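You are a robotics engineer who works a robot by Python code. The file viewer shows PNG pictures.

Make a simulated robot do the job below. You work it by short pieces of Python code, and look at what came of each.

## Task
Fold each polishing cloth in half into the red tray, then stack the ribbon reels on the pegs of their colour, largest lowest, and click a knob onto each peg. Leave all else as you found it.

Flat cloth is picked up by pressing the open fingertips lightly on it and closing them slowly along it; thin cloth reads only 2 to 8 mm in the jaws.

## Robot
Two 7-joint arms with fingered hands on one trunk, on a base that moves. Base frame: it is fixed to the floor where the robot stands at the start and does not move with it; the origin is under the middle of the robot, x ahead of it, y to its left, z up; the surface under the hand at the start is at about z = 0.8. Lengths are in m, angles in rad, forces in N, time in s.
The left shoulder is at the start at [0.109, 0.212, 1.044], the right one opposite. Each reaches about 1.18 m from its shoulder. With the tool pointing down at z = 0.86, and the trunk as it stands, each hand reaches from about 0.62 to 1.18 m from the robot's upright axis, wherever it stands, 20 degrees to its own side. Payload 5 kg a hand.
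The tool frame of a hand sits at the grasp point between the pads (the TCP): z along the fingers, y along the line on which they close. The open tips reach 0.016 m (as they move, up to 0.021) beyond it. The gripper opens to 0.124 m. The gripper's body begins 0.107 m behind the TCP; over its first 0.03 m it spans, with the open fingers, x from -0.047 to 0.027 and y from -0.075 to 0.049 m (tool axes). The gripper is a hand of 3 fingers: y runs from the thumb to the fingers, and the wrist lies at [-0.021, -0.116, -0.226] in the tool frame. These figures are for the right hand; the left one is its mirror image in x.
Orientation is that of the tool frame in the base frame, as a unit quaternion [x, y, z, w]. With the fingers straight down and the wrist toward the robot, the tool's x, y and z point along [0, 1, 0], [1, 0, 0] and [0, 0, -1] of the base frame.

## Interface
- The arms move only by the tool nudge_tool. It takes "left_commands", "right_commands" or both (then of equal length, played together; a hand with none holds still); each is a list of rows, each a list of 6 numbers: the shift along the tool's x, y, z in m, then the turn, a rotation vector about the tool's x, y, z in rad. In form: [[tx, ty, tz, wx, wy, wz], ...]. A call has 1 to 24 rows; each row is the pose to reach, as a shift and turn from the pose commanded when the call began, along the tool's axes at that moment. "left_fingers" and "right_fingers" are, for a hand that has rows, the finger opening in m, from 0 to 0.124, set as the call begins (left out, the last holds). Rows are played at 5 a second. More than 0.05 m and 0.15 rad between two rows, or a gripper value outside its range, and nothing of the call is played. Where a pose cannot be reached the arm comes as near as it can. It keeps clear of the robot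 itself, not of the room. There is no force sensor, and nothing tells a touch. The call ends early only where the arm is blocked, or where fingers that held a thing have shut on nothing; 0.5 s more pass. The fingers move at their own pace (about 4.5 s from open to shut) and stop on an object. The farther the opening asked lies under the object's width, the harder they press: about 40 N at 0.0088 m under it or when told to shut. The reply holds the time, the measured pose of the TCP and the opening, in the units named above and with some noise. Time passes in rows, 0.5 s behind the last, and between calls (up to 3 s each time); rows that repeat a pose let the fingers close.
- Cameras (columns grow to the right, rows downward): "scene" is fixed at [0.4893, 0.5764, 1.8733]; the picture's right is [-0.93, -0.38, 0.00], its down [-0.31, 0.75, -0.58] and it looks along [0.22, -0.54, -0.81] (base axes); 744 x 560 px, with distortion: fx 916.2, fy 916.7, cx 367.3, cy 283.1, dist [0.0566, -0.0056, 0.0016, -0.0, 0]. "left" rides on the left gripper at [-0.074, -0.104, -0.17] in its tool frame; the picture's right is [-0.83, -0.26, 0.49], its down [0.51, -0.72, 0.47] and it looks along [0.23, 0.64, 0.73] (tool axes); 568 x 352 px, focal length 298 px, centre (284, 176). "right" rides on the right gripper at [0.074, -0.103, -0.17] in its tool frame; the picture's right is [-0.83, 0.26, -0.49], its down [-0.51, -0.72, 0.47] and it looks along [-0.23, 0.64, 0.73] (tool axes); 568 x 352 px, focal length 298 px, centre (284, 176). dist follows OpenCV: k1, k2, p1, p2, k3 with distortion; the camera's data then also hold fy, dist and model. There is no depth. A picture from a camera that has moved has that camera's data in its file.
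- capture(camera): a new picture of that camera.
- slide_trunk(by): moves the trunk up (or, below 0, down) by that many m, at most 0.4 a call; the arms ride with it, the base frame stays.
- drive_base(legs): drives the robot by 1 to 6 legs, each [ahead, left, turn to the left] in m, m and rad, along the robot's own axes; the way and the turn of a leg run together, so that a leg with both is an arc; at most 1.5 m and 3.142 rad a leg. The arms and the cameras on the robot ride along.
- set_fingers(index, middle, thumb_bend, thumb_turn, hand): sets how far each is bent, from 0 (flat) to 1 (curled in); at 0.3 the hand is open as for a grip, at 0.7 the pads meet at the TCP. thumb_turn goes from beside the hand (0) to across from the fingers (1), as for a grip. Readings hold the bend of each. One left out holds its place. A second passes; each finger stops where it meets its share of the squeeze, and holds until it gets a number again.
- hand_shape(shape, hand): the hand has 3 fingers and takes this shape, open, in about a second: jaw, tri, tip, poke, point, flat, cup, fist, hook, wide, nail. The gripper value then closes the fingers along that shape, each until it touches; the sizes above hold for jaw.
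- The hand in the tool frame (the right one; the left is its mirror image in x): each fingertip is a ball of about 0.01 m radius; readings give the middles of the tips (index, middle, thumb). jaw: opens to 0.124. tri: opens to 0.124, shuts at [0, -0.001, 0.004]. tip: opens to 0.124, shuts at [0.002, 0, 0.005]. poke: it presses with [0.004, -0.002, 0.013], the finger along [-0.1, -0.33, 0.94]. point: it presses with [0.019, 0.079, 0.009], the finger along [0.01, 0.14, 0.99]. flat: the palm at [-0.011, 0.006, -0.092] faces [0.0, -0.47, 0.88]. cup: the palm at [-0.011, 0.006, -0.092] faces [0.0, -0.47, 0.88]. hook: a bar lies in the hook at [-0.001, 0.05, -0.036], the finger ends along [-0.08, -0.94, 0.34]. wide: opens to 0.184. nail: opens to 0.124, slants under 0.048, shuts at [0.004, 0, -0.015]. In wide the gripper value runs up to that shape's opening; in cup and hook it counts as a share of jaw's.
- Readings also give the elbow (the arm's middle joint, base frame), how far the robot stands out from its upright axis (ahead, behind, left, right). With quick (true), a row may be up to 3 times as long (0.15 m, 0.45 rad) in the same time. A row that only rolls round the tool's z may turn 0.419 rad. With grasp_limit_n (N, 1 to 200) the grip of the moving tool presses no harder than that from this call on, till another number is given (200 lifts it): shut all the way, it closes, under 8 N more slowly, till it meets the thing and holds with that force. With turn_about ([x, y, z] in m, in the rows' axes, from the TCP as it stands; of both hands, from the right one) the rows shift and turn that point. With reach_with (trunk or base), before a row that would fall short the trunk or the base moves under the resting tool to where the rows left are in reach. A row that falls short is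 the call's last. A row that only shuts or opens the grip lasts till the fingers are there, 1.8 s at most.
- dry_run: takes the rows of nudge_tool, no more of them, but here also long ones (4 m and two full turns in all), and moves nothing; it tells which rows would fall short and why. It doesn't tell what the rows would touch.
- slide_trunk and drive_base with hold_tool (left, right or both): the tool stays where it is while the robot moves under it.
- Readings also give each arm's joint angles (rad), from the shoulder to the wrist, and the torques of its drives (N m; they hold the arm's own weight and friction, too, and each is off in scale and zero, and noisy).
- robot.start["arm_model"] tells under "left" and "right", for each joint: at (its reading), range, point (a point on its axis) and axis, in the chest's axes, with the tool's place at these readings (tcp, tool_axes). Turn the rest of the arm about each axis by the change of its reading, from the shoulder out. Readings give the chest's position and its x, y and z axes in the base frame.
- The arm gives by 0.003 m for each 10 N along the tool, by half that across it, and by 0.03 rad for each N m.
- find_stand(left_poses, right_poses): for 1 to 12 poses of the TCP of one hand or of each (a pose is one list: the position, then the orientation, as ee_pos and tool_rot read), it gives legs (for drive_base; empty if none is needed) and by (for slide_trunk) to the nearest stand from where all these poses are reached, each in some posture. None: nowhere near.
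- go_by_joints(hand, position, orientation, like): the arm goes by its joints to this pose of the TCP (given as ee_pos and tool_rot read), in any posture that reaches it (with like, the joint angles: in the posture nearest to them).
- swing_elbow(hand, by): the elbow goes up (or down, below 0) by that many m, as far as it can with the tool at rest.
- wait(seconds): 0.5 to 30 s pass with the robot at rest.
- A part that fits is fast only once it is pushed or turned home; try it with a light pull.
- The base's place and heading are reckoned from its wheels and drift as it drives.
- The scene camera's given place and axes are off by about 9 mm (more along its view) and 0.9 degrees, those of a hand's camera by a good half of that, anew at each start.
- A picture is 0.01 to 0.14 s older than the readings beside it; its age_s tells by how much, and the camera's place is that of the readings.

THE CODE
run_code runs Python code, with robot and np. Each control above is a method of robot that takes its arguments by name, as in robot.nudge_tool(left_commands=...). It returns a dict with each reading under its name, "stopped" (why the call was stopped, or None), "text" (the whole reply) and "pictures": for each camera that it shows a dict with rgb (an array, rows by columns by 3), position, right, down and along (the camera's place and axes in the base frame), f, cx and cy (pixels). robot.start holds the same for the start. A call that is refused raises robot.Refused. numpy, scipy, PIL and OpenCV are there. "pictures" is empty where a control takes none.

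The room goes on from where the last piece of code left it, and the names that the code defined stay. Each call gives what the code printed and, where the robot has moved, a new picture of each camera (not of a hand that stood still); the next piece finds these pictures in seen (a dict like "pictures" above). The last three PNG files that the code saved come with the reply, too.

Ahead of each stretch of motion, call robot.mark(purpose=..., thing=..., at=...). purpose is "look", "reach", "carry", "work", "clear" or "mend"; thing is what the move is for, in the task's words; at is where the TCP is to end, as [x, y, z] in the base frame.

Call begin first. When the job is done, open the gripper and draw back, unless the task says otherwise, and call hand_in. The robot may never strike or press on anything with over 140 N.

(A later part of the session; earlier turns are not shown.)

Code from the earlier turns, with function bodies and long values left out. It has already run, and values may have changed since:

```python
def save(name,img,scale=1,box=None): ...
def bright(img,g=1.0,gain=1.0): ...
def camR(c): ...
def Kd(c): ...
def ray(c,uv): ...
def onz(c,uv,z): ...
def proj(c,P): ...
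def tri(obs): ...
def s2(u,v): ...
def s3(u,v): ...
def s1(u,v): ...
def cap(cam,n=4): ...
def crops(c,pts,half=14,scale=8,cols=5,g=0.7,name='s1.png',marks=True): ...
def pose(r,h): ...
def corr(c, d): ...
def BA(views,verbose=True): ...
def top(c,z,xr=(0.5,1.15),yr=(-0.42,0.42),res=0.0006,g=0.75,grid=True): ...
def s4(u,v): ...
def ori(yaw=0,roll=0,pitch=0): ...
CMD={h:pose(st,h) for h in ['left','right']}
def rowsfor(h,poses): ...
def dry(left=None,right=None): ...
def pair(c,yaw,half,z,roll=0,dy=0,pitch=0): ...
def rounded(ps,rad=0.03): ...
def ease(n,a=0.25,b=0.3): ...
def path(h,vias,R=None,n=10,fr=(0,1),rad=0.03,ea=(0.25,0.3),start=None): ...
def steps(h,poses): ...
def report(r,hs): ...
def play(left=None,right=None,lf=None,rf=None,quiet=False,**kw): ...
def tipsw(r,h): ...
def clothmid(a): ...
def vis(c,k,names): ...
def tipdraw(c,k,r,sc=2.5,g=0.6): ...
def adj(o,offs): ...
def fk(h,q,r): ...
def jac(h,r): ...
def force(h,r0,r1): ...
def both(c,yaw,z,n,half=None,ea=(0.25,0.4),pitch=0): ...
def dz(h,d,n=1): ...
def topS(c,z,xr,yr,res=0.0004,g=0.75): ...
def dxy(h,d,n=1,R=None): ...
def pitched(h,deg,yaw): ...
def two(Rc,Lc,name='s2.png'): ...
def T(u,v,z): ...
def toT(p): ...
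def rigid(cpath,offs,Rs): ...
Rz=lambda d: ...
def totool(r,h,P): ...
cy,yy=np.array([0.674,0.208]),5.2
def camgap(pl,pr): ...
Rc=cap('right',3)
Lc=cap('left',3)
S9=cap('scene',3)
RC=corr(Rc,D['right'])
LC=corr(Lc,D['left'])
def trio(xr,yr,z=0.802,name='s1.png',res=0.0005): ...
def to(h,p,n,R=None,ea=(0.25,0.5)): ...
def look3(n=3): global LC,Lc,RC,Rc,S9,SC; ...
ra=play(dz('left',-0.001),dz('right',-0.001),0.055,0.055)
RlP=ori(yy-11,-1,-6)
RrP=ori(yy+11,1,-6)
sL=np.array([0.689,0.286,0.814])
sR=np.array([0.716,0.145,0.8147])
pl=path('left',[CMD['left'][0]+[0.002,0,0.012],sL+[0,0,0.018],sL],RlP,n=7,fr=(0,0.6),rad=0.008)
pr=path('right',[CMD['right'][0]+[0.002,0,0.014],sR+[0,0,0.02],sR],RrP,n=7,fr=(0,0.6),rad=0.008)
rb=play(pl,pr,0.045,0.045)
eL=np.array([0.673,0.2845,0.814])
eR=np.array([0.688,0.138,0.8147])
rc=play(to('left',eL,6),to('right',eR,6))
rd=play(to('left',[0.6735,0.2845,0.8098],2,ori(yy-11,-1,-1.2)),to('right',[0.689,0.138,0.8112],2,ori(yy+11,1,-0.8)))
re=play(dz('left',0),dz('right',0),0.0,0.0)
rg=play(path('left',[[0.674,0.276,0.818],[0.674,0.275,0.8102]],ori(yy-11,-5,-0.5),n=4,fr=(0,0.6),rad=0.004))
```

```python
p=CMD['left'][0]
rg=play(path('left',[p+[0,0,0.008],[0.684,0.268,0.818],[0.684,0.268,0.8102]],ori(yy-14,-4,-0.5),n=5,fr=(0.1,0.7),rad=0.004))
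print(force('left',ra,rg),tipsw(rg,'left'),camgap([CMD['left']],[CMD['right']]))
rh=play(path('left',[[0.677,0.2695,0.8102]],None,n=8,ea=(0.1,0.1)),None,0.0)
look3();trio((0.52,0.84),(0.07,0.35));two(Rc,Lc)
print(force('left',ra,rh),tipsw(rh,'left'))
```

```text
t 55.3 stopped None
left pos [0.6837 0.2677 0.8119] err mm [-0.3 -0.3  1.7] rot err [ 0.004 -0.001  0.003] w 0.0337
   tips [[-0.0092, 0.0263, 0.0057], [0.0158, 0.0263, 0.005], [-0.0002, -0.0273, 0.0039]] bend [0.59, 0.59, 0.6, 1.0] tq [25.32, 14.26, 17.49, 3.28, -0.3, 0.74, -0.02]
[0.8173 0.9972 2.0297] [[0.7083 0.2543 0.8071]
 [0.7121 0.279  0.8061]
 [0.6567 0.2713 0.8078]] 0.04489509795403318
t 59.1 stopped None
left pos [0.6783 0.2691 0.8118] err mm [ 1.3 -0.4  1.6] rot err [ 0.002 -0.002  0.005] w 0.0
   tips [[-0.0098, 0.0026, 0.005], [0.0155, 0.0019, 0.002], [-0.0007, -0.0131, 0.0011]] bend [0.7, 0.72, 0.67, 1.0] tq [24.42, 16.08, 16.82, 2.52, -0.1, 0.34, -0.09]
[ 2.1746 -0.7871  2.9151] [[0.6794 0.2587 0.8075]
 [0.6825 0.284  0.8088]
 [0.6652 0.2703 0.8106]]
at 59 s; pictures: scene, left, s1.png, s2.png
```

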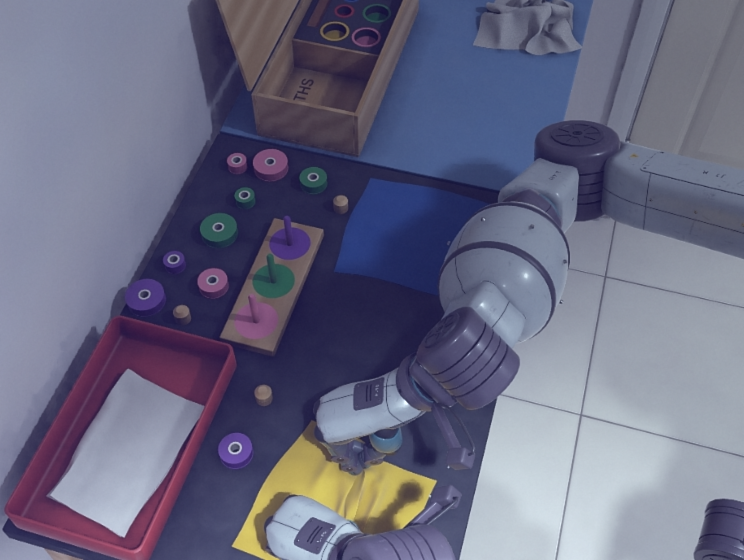

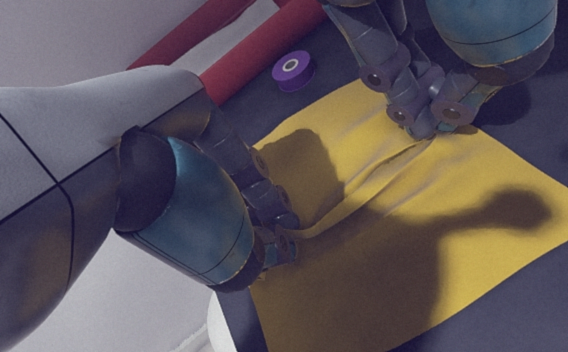

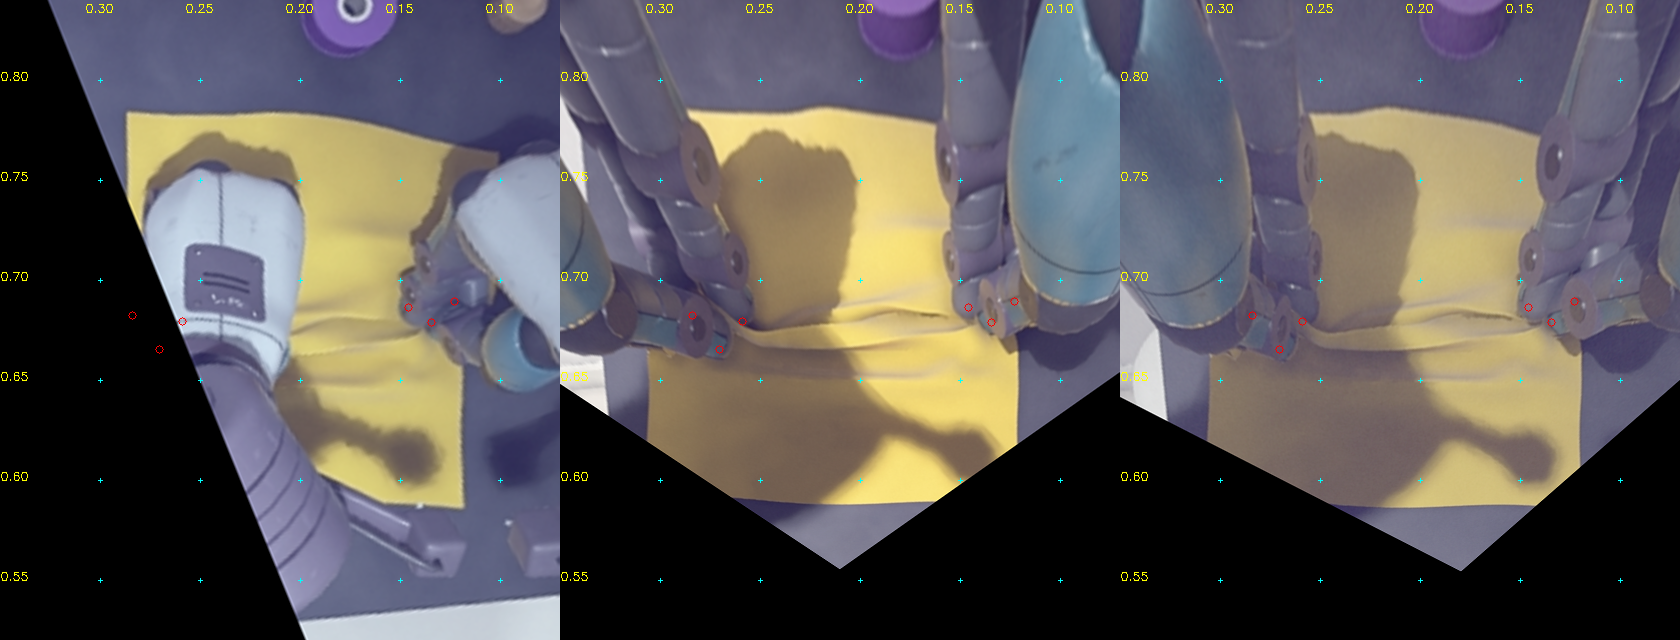

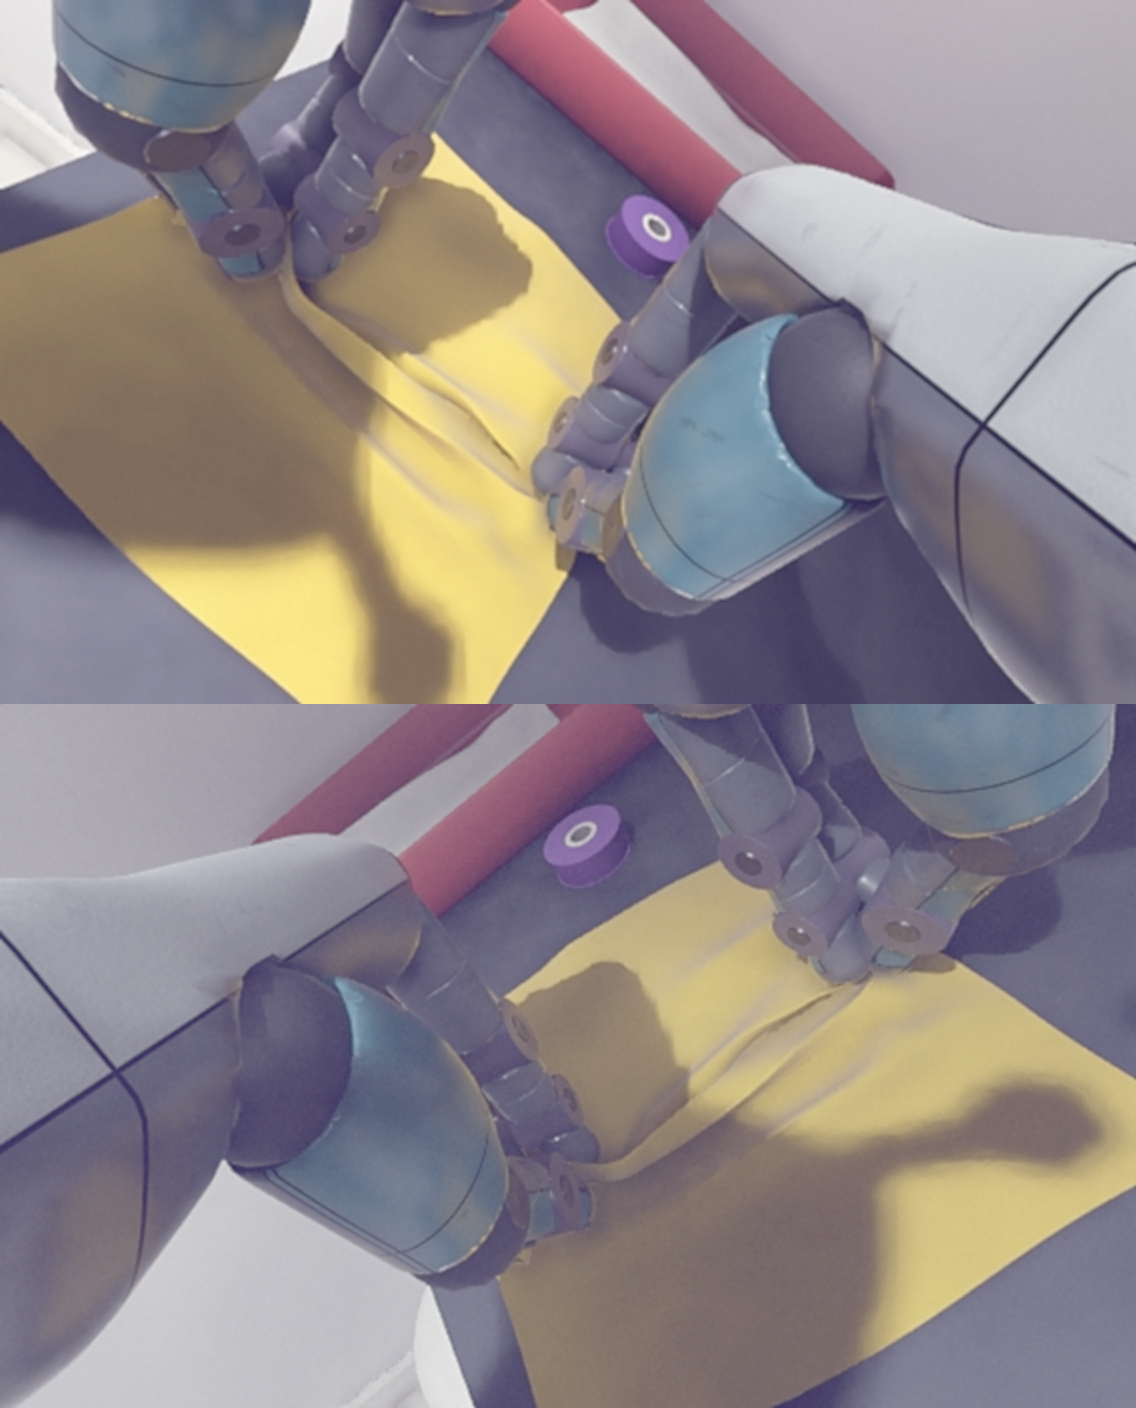

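```python
ri=play(to('left',[0.677,0.268,0.8103],5,ori(yy-14,-3,-2),ea=(0.01,0.9)),None,0.036)
print(force('left',ra,ri),tipsw(ri,'left'))
rj=play(to('left',[0.678,0.267,0.8106],3,ori(yy-14,-3,4.5)))
print(force('left',ra,rj),tipsw(rj,'left'))
look3();trio((0.52,0.84),(0.07,0.35));two(Rc,Lc)
```

```text
t 60.6 stopped None
left pos [0.6764 0.2679 0.812 ] err mm [-0.6 -0.1  1.7] rot err [-0.001  0.005 -0.002] w 0.0353
   tips [[-0.0078, 0.0251, 0.0044], [0.0154, 0.0259, 0.0044], [0.0003, -0.0258, 0.0031]] bend [0.61, 0.6, 0.59, 1.0] tq [25.28, 15.25, 18.1, 2.73, -0.86, 1.06, 0.03]
[-1.4216  0.3627  2.0182] [[0.7001 0.2561 0.8088]
 [0.7045 0.2789 0.8075]
 [0.651  0.272  0.8081]]
t 61.6 stopped None
left pos [0.6787 0.267  0.8131] err mm [0.7 0.  2.5] rot err [ 0.002 -0.007 -0.   ] w 0.0356
   tips [[-0.0075, 0.0275, 0.0051], [0.0158, 0.0283, 0.0044], [0.0003, -0.0298, 0.0048]] bend [0.59, 0.59, 0.59, 1.0] tq [25.1, 13.24, 15.78, 3.84, 0.29, 0.1, 0.01]
[3.59   1.3197 3.0962] [[0.7042 0.2551 0.8064]
 [0.7087 0.278  0.8059]
 [0.649  0.2718 0.8104]]
at 62 s; pictures: scene, left, s1.png, s2.png
```

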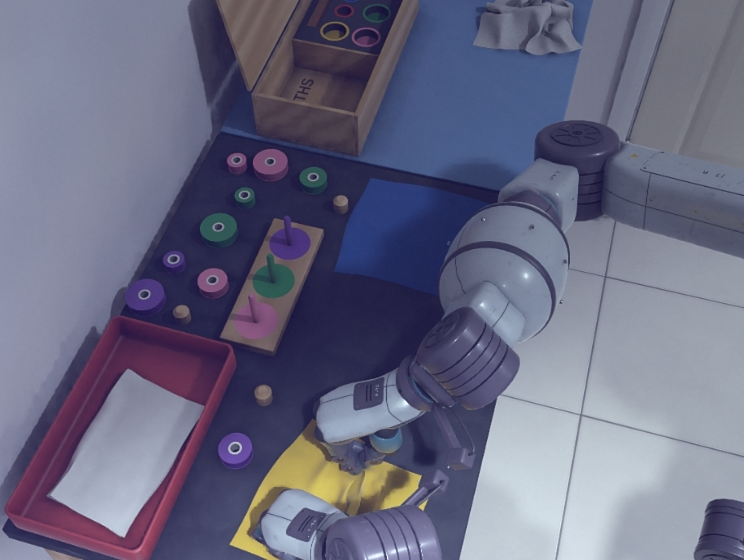

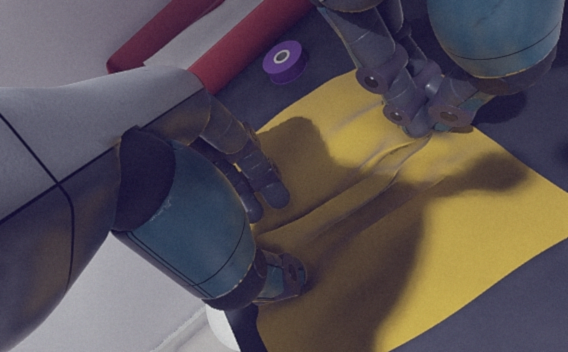

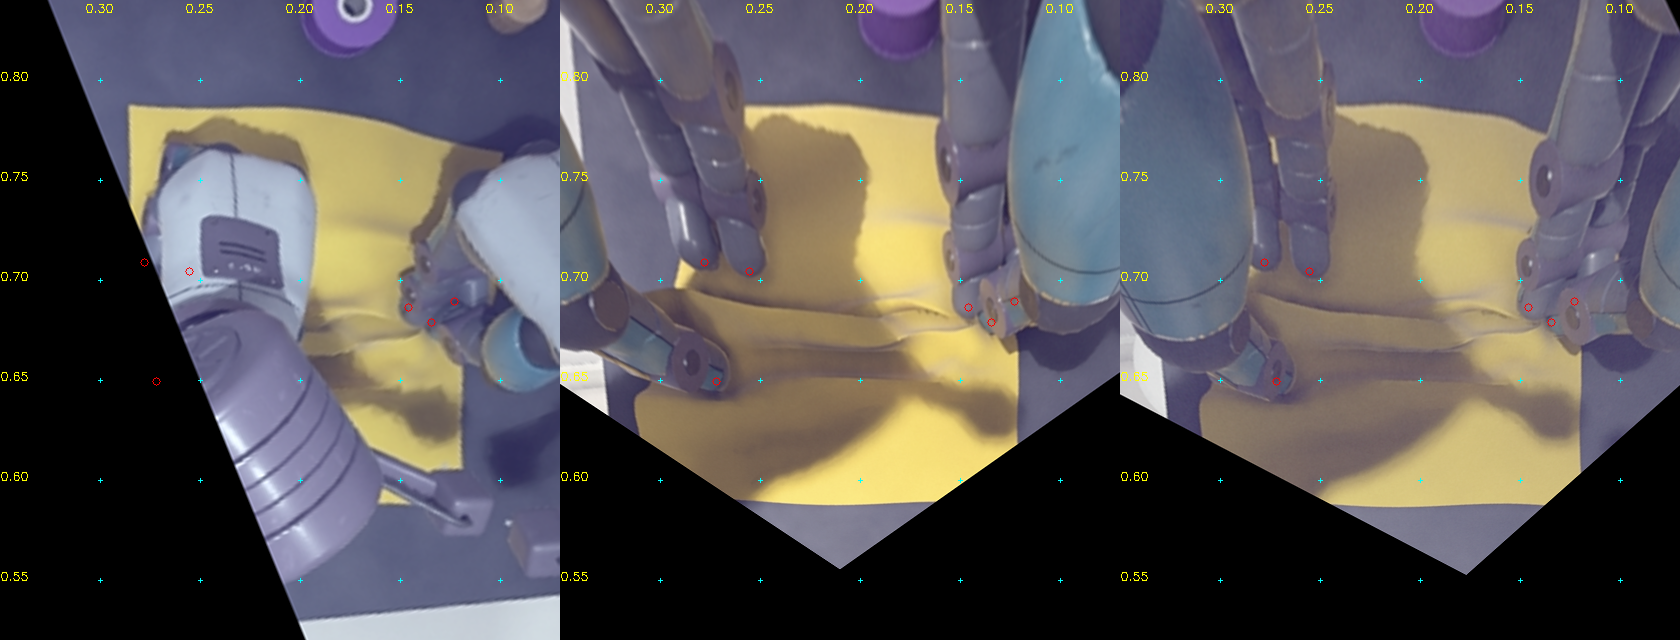

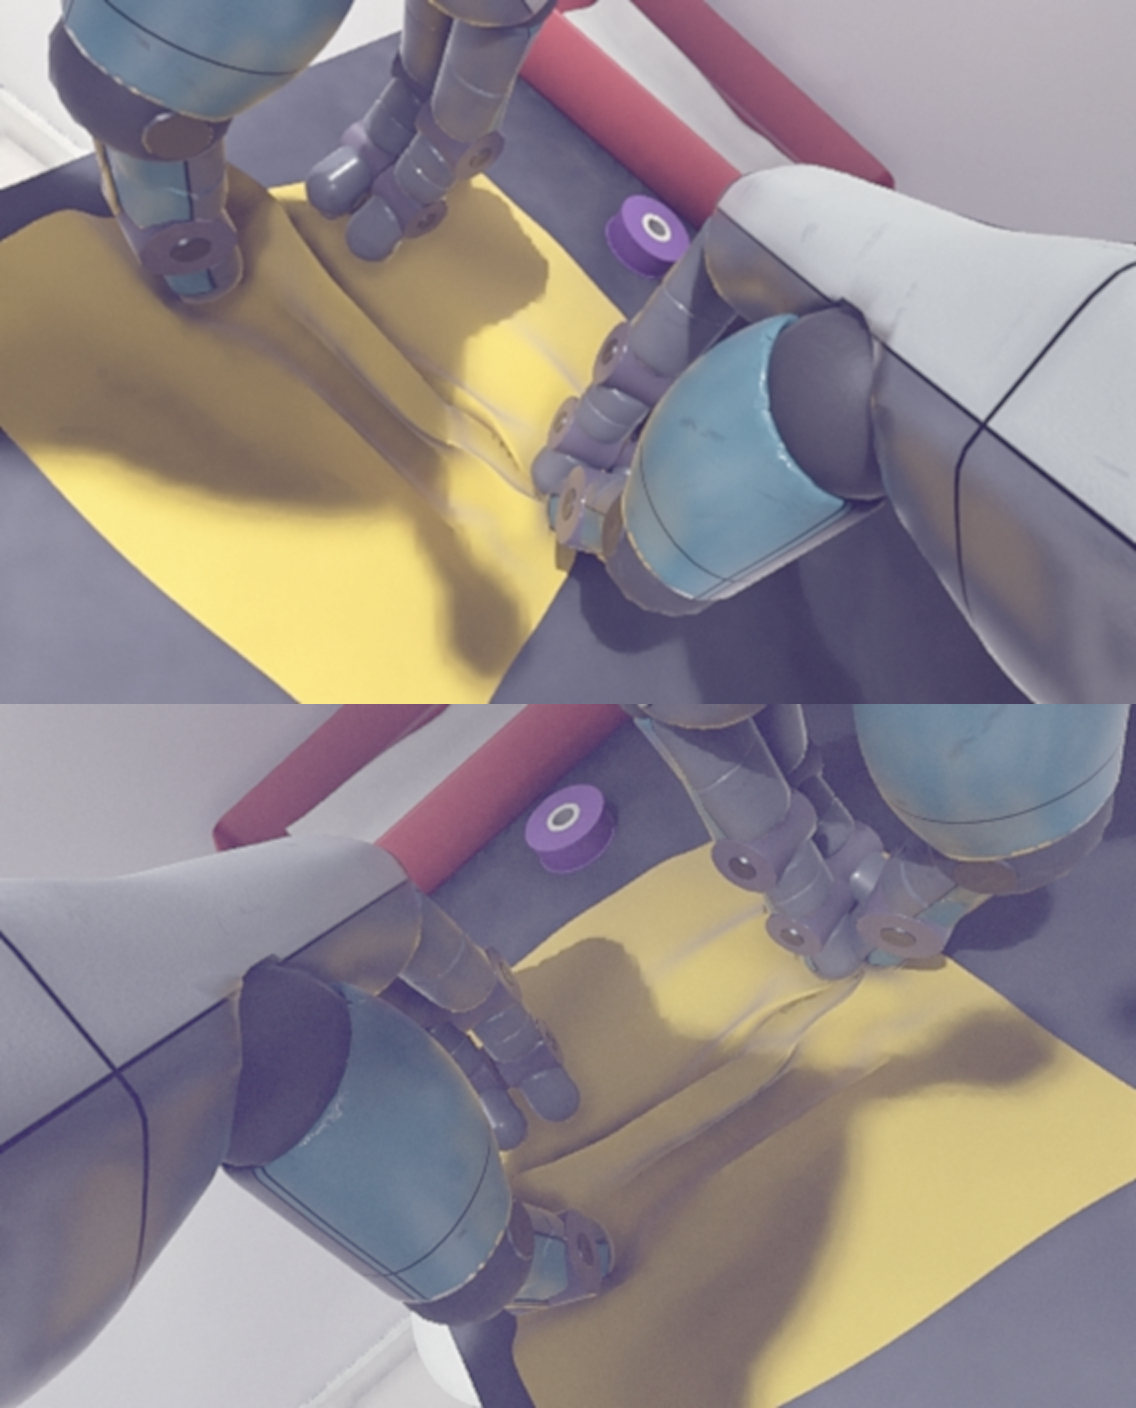

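```python
robot.mark(purpose='work',thing='yellow polishing cloth',at=[0.679,0.268,0.809])
rk=play(path('left',[[0.679,0.268,0.8088]],None,n=6,ea=(0.1,0.1)),None,0.0)
look3();trio((0.52,0.84),(0.07,0.35));two(Rc,Lc)
print(force('left',ra,rk),tipsw(rk,'left'))
```

```text
t 65.4 stopped None
left pos [0.6784 0.266  0.8108] err mm [-0.6 -2.   2. ] rot err [-0.003 -0.001 -0.   ] w 0.0007
   tips [[-0.0102, 0.004, 0.0051], [0.0163, 0.0173, 0.0014], [0.0068, -0.002, 0.0007]] bend [0.7, 0.68, 0.72, 1.0] tq [26.67, 15.4, 17.41, 1.74, -1.17, -0.26, -0.25]
[ 0.4416 -3.0167  1.6516] [[0.6803 0.2551 0.806 ]
 [0.6978 0.2793 0.8072]
 [0.6774 0.273  0.8099]]
at 65 s; pictures: scene, left, s1.png, s2.png
```

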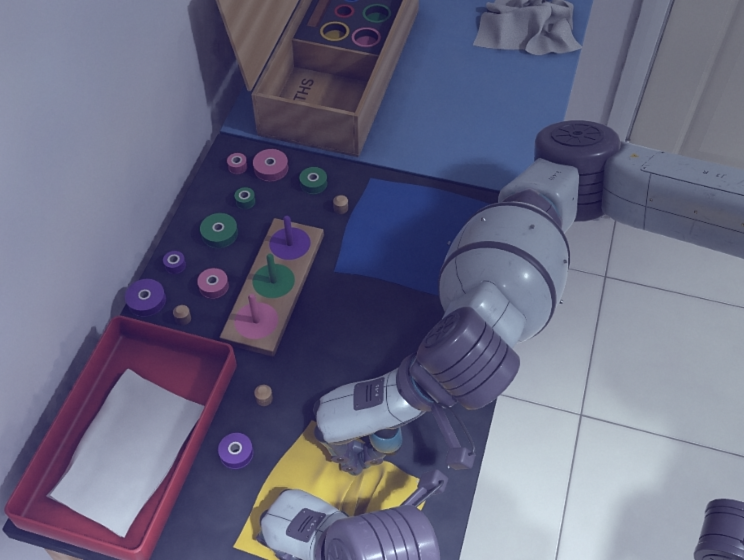

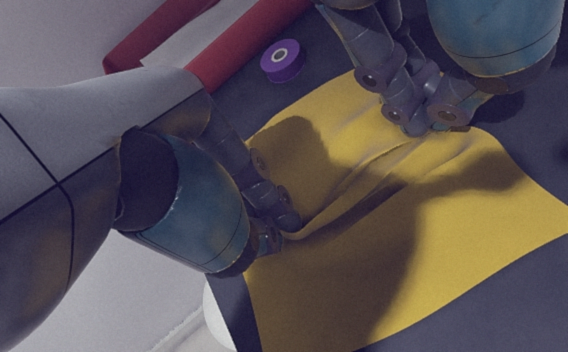

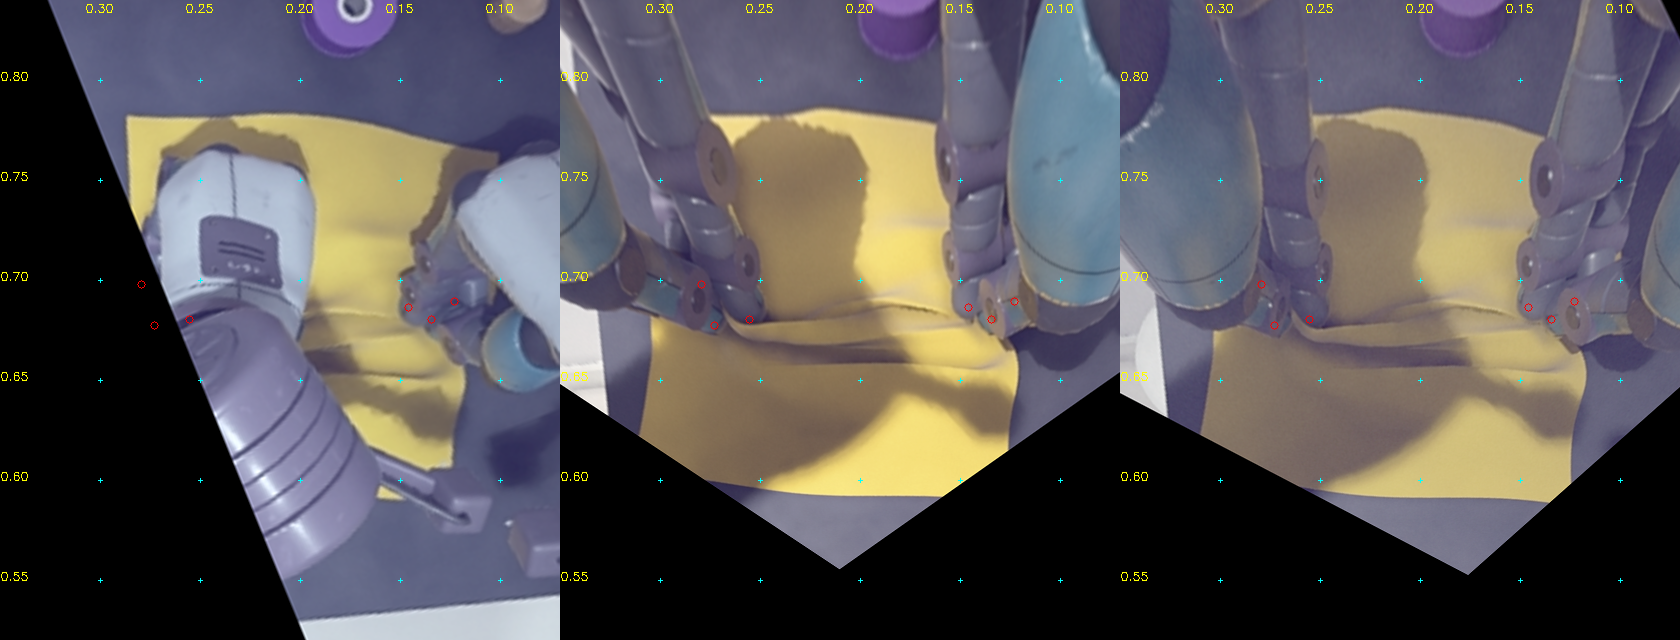

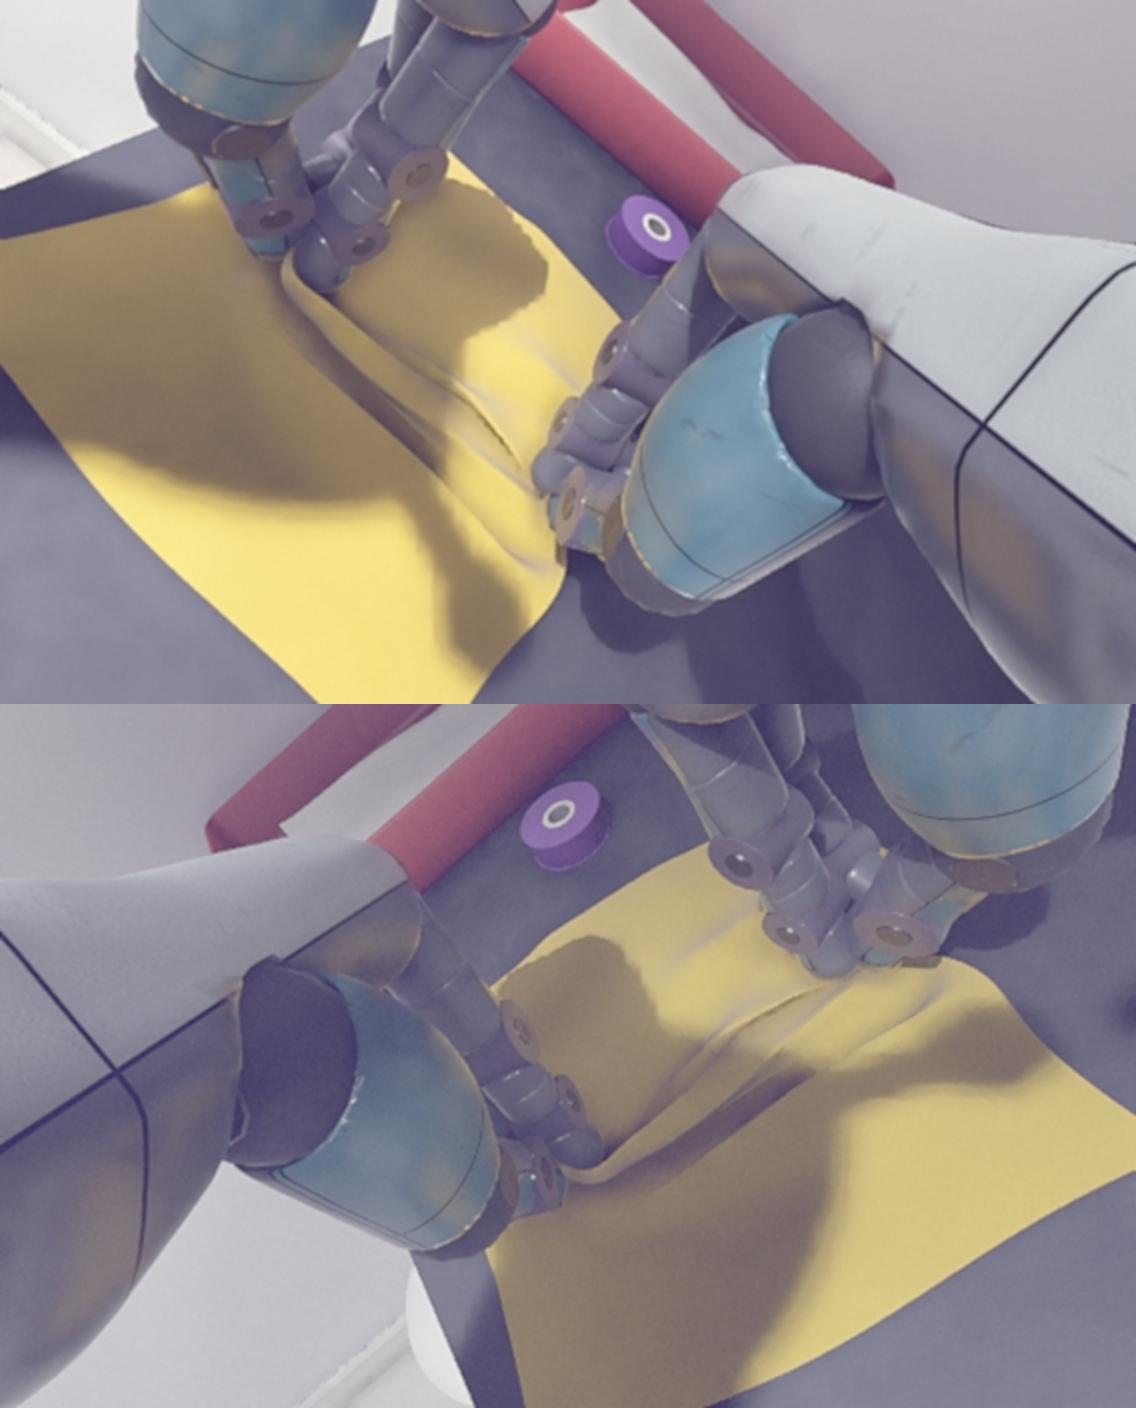

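```python
robot.mark(purpose='work',thing='yellow polishing cloth',at=[0.70,0.135,0.95])
pL0,pR0=CMD['left'][0].copy(),CMD['right'][0].copy()
rn=play(path('left',[pL0+[0.0,0,0.06],[0.688,0.2695,0.946]],ori(yy-14,-4,-1),n=10,ea=(0.4,0.3),fr=(0.1,0.8)),path('right',[pR0+[0,0,0.058],[0.705,0.1375,0.948]],None,n=10,ea=(0.4,0.3)))
look3();two(Rc,Lc)
save('s1.png',bright(S9['rgb'],0.75),4,(230,340,500,560))
```

```text
t 67.9 stopped None
left pos [0.688  0.2688 0.9458] err mm [ 0.  -0.7 -0.2] rot err [0.002 0.005 0.003] w 0.0007
   tips [[-0.0106, 0.0022, 0.0055], [0.0163, 0.0173, 0.0014], [0.0066, -0.0015, -0.0001]] bend [0.7, 0.67, 0.72, 1.0] tq [29.54, 11.09, 18.65, 0.57, -0.66, 1.06, -0.05]
right pos [0.7051 0.1373 0.9469] err mm [ 0.1 -0.2 -1.1] rot err [-0.001  0.001  0.001] w 0.0026
   tips [[0.0093, 0.0074, 0.0051], [-0.0164, 0.0056, 0.005], [-0.0015, -0.0181, 0.0037]] bend [0.68, 0.7, 0.64, 1.0] tq [40.97, 1.43, 18.09, 3.26, -1.05, -0.9, 0.42]
at 68 s; pictures: scene, right, left, s2.png, s1.png
```

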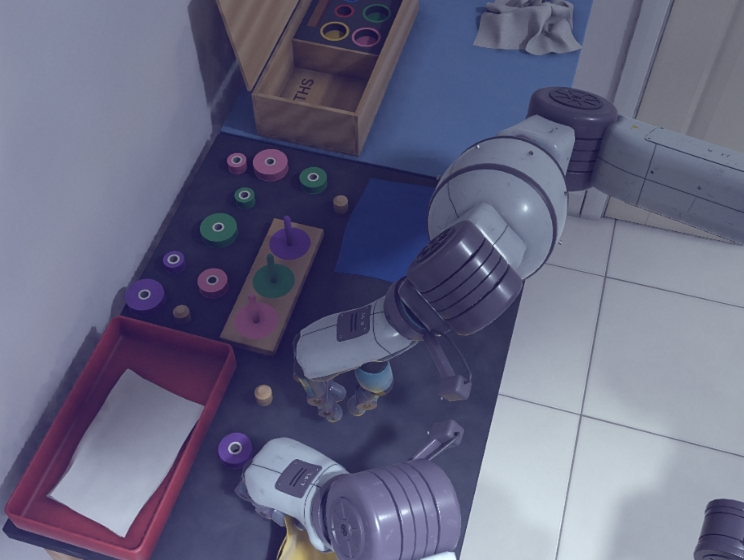

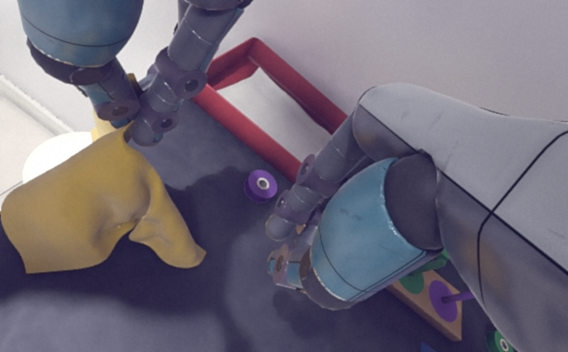

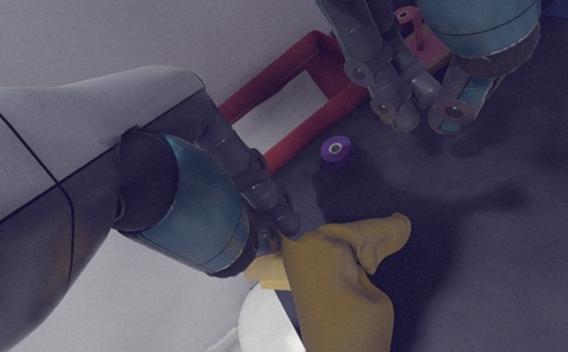

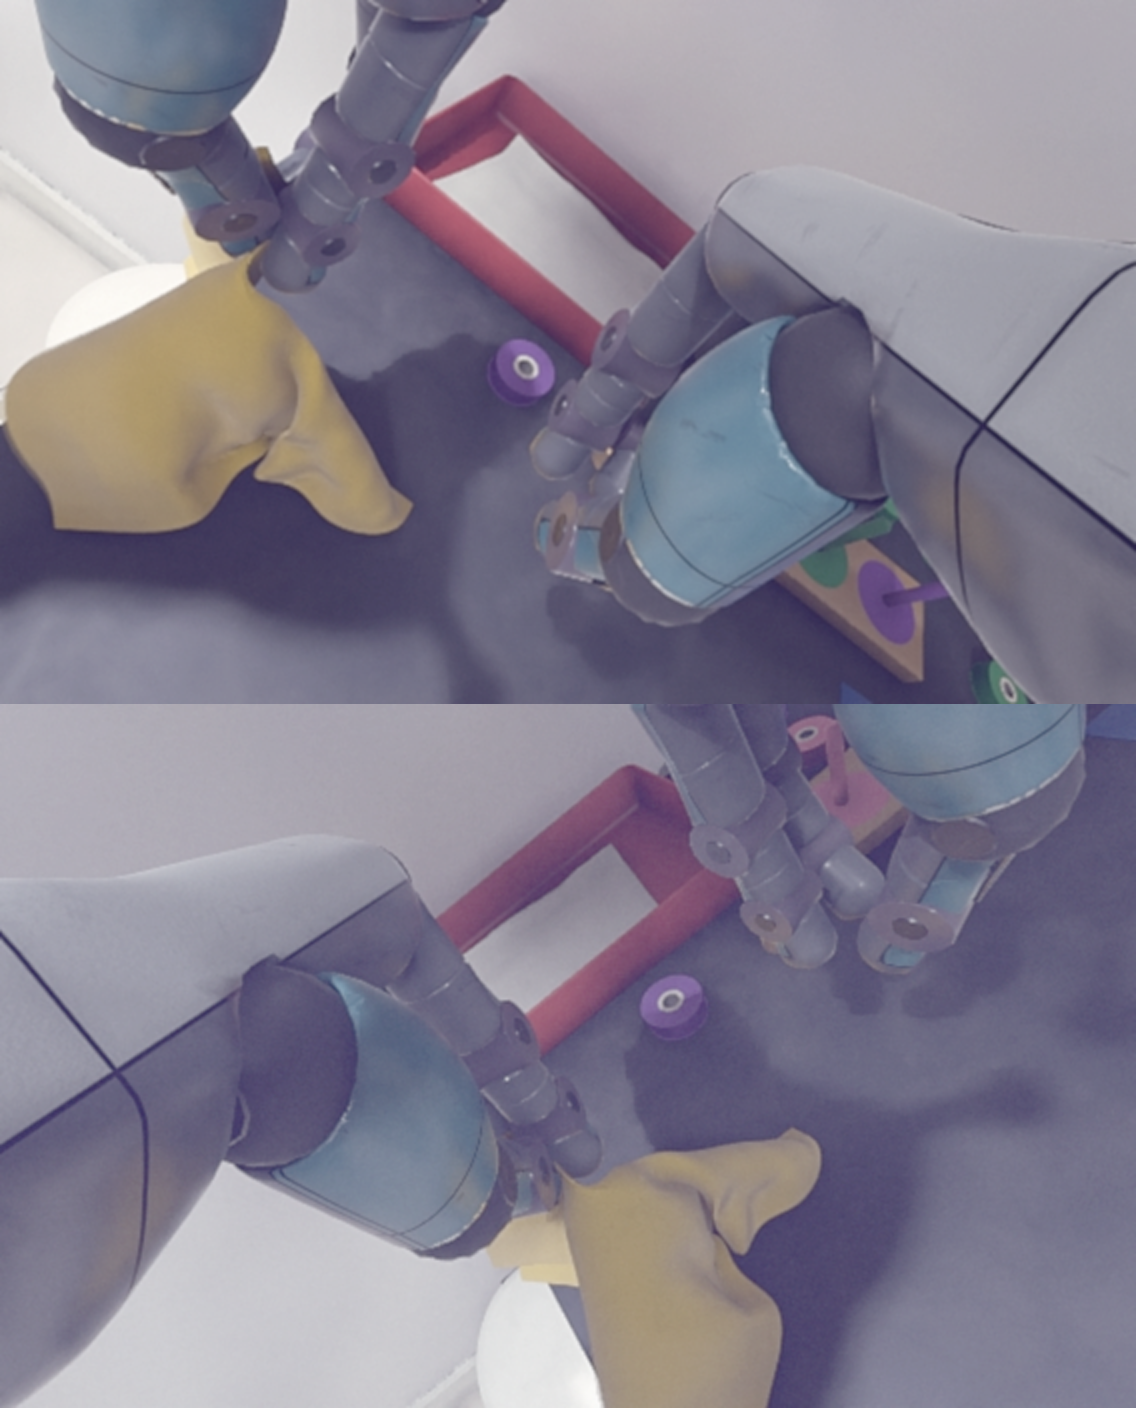

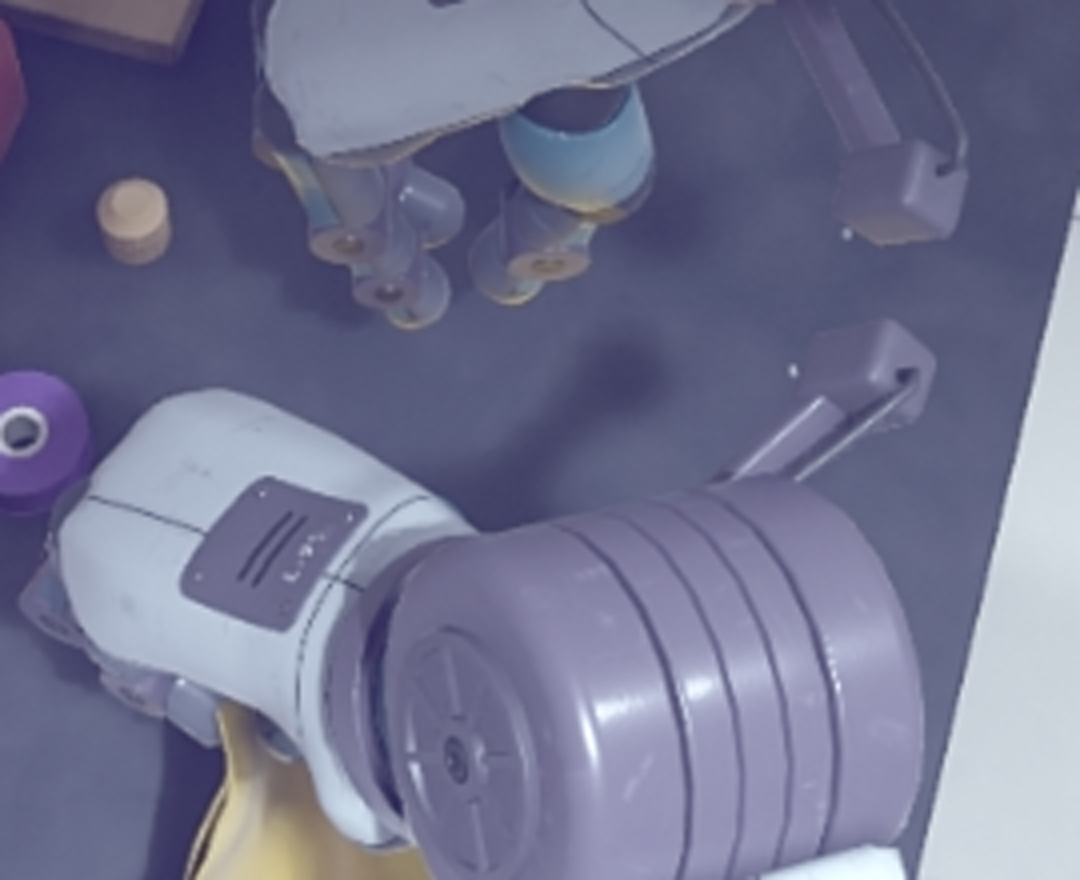

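```python
look3(5)
for n,o in [('far right corner',[(RC,(205.5,252)),(LC,(396,212.5))]),('crease tip',[(RC,(128,238)),(LC,(371,274.5))]),('crease root',[(RC,(134,219)),(LC,(357,263))])]:
    P,e=tri(o); print(n,P,np.round(e,4))
print(onz(RC,(28,264),0.803),onz(RC,(3,198),0.83))
save('s1.png',bright(Rc['rgb'],0.9,1.15),5,(0,60,260,300))
save('s2.png',bright(Lc['rgb'],0.8,1.6),5,(200,170,450,352))
trio((0.52,0.84),(0.10,0.40),name='s3.png')
```

```text
far right corner [0.7176 0.1743 0.8069] [0.0007 0.0007]
crease tip [0.6679 0.2332 0.8352] [0.0003 0.0003]
crease root [0.6737 0.2368 0.8621] [0.0006 0.0006]
[0.6113 0.2756 0.803 ] [0.6294 0.3227 0.83  ]
at 70 s; pictures: s1.png, s2.png, s3.png
```

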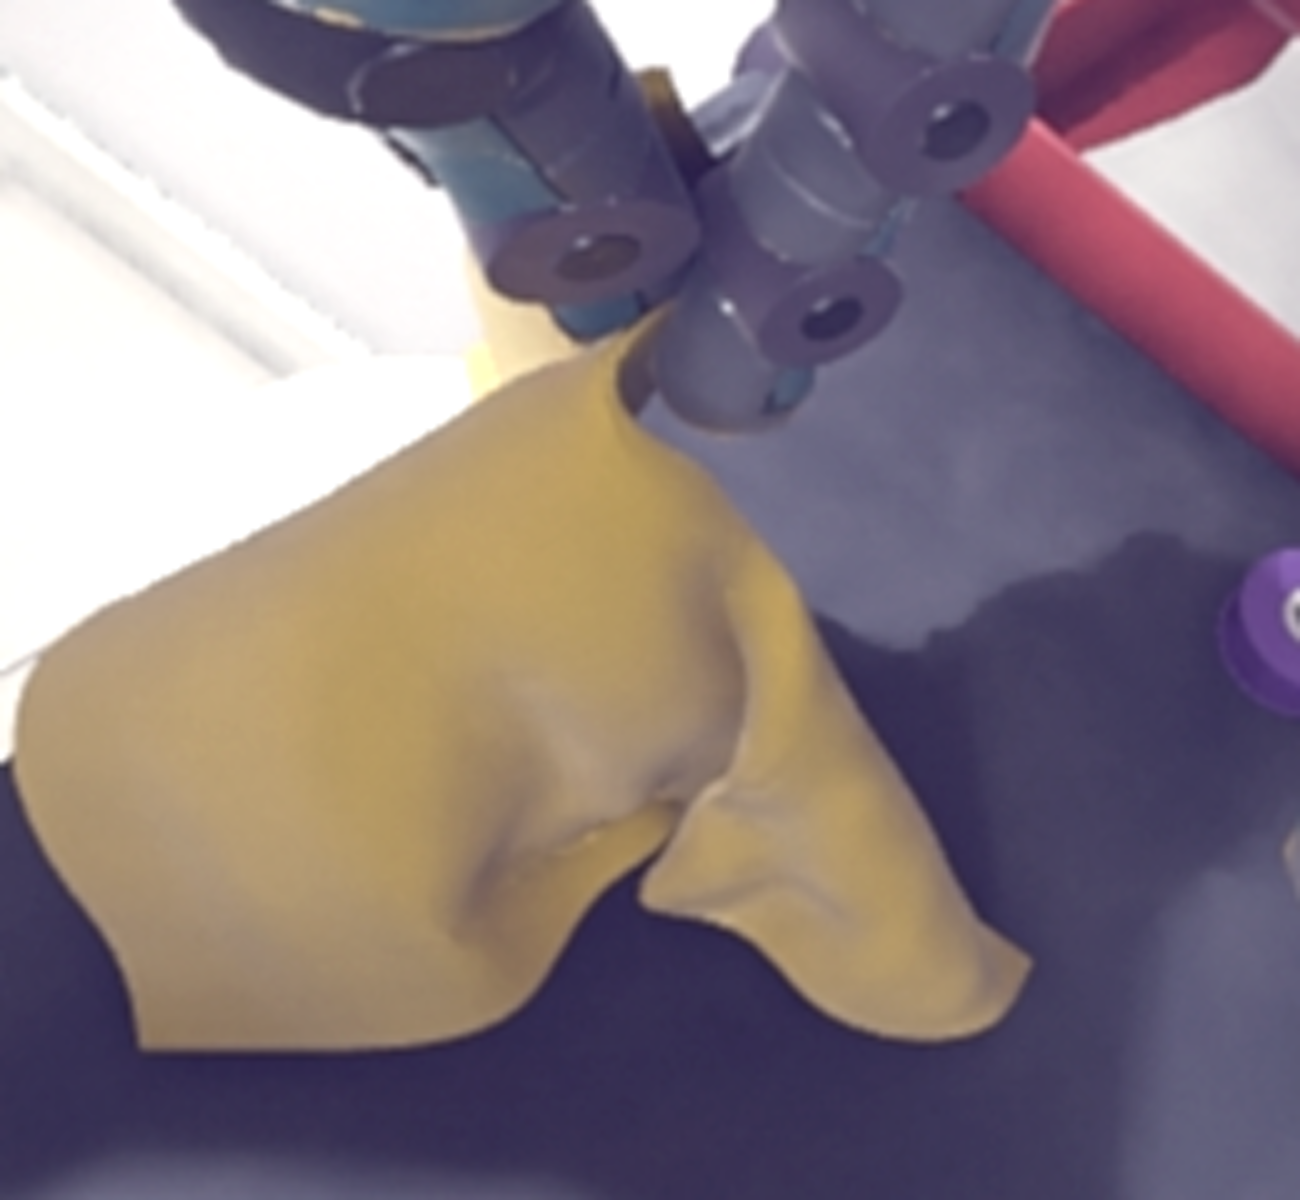

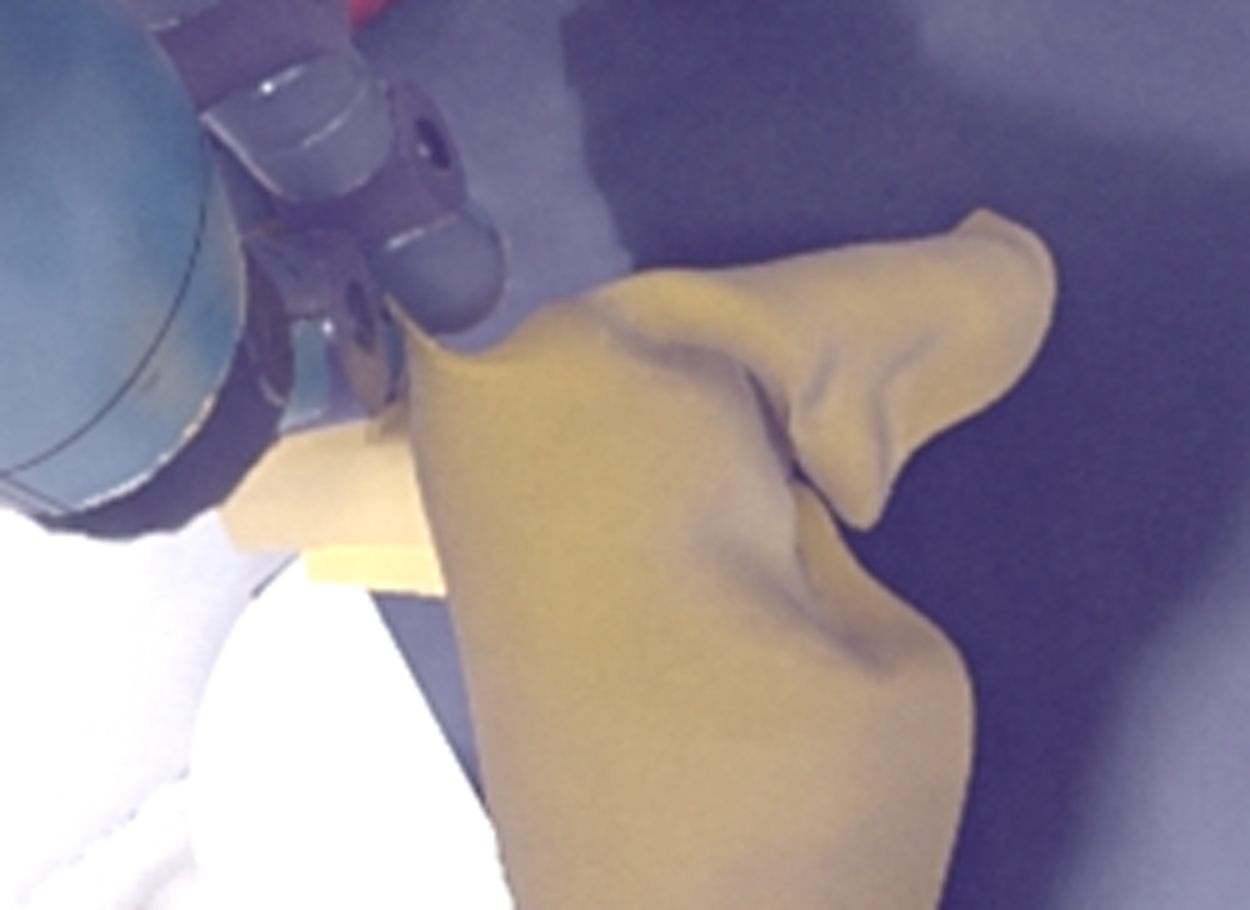

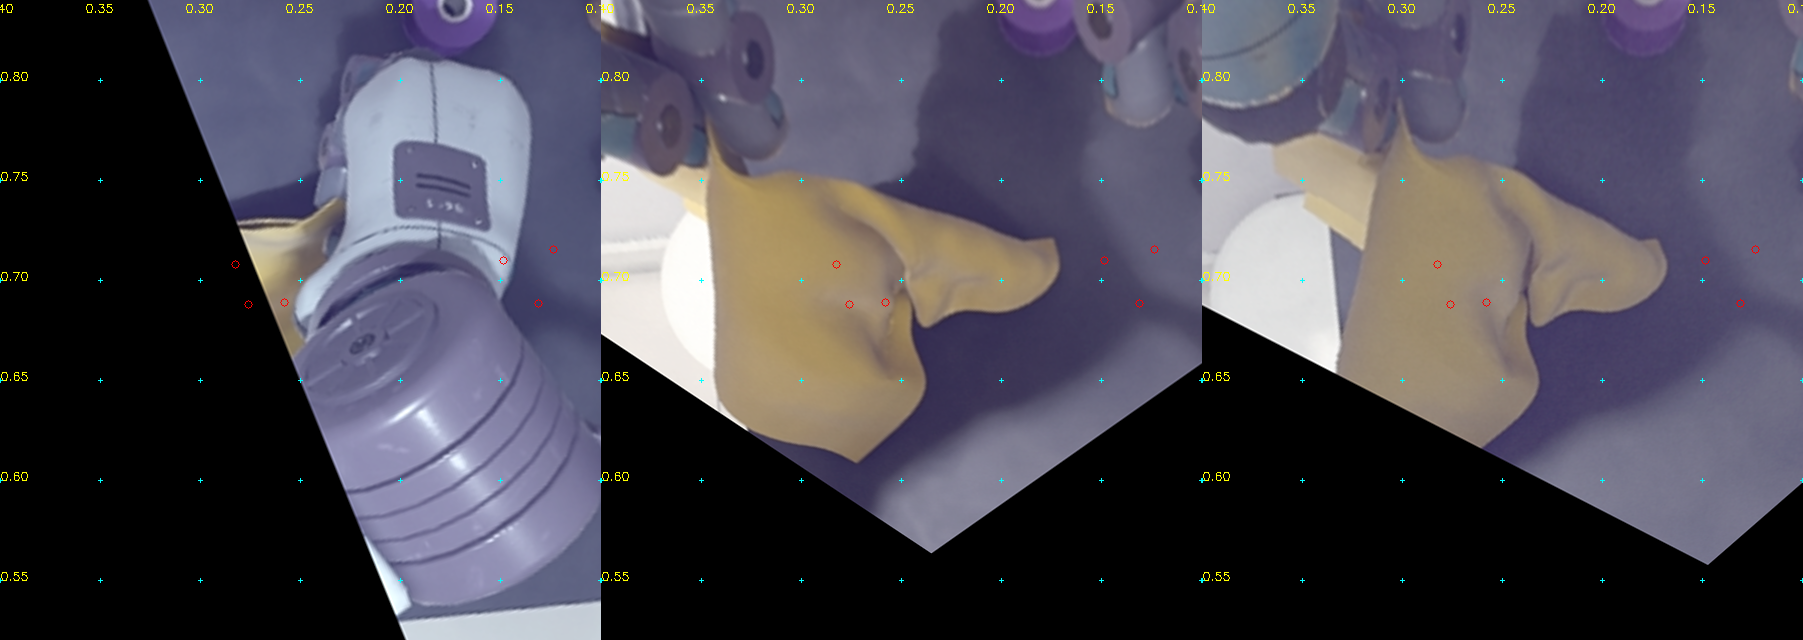

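```python
robot.mark(purpose='mend',thing='yellow polishing cloth',at=[0.70,0.197,0.815])
pl=path('left',[[0.705,0.33,0.905]],ori(-12,-4,-1),n=8)
pr=path('right',[[0.70,0.185,0.865]],ori(12,10,3),n=8)
print(dry(pl,pr).split('\n')[0],camgap(pl,pr))
r=play(pl,pr)
look3();two(Rc,Lc);trio((0.52,0.86),(0.10,0.42),z=0.806)
```

```text
every row is in reach 0.04973646593617236
t 72.3 stopped None
left pos [0.7055 0.3301 0.905 ] err mm [0.5 0.1 0. ] rot err [0.001 0.002 0.005] w 0.0007
   tips [[-0.0106, 0.0022, 0.0055], [0.0163, 0.0173, 0.0014], [0.0066, -0.0015, -0.0001]] bend [0.7, 0.67, 0.72, 1.0] tq [27.71, 14.39, 19.7, 2.23, -0.54, 1.06, 0.03]
right pos [0.7008 0.1852 0.864 ] err mm [ 0.8  0.2 -1. ] rot err [-0.005 -0.004  0.001] w 0.0036
   tips [[0.0113, -0.002, 0.0036], [-0.0172, 0.0009, 0.0035], [-0.0026, 0.0017, -0.0077]] bend [0.71, 0.72, 0.65, 1.0] tq [42.02, -0.38, 18.65, 6.9, -0.88, -1.02, 0.31]
at 72 s; pictures: scene, right, left, s2.png, s1.png
```

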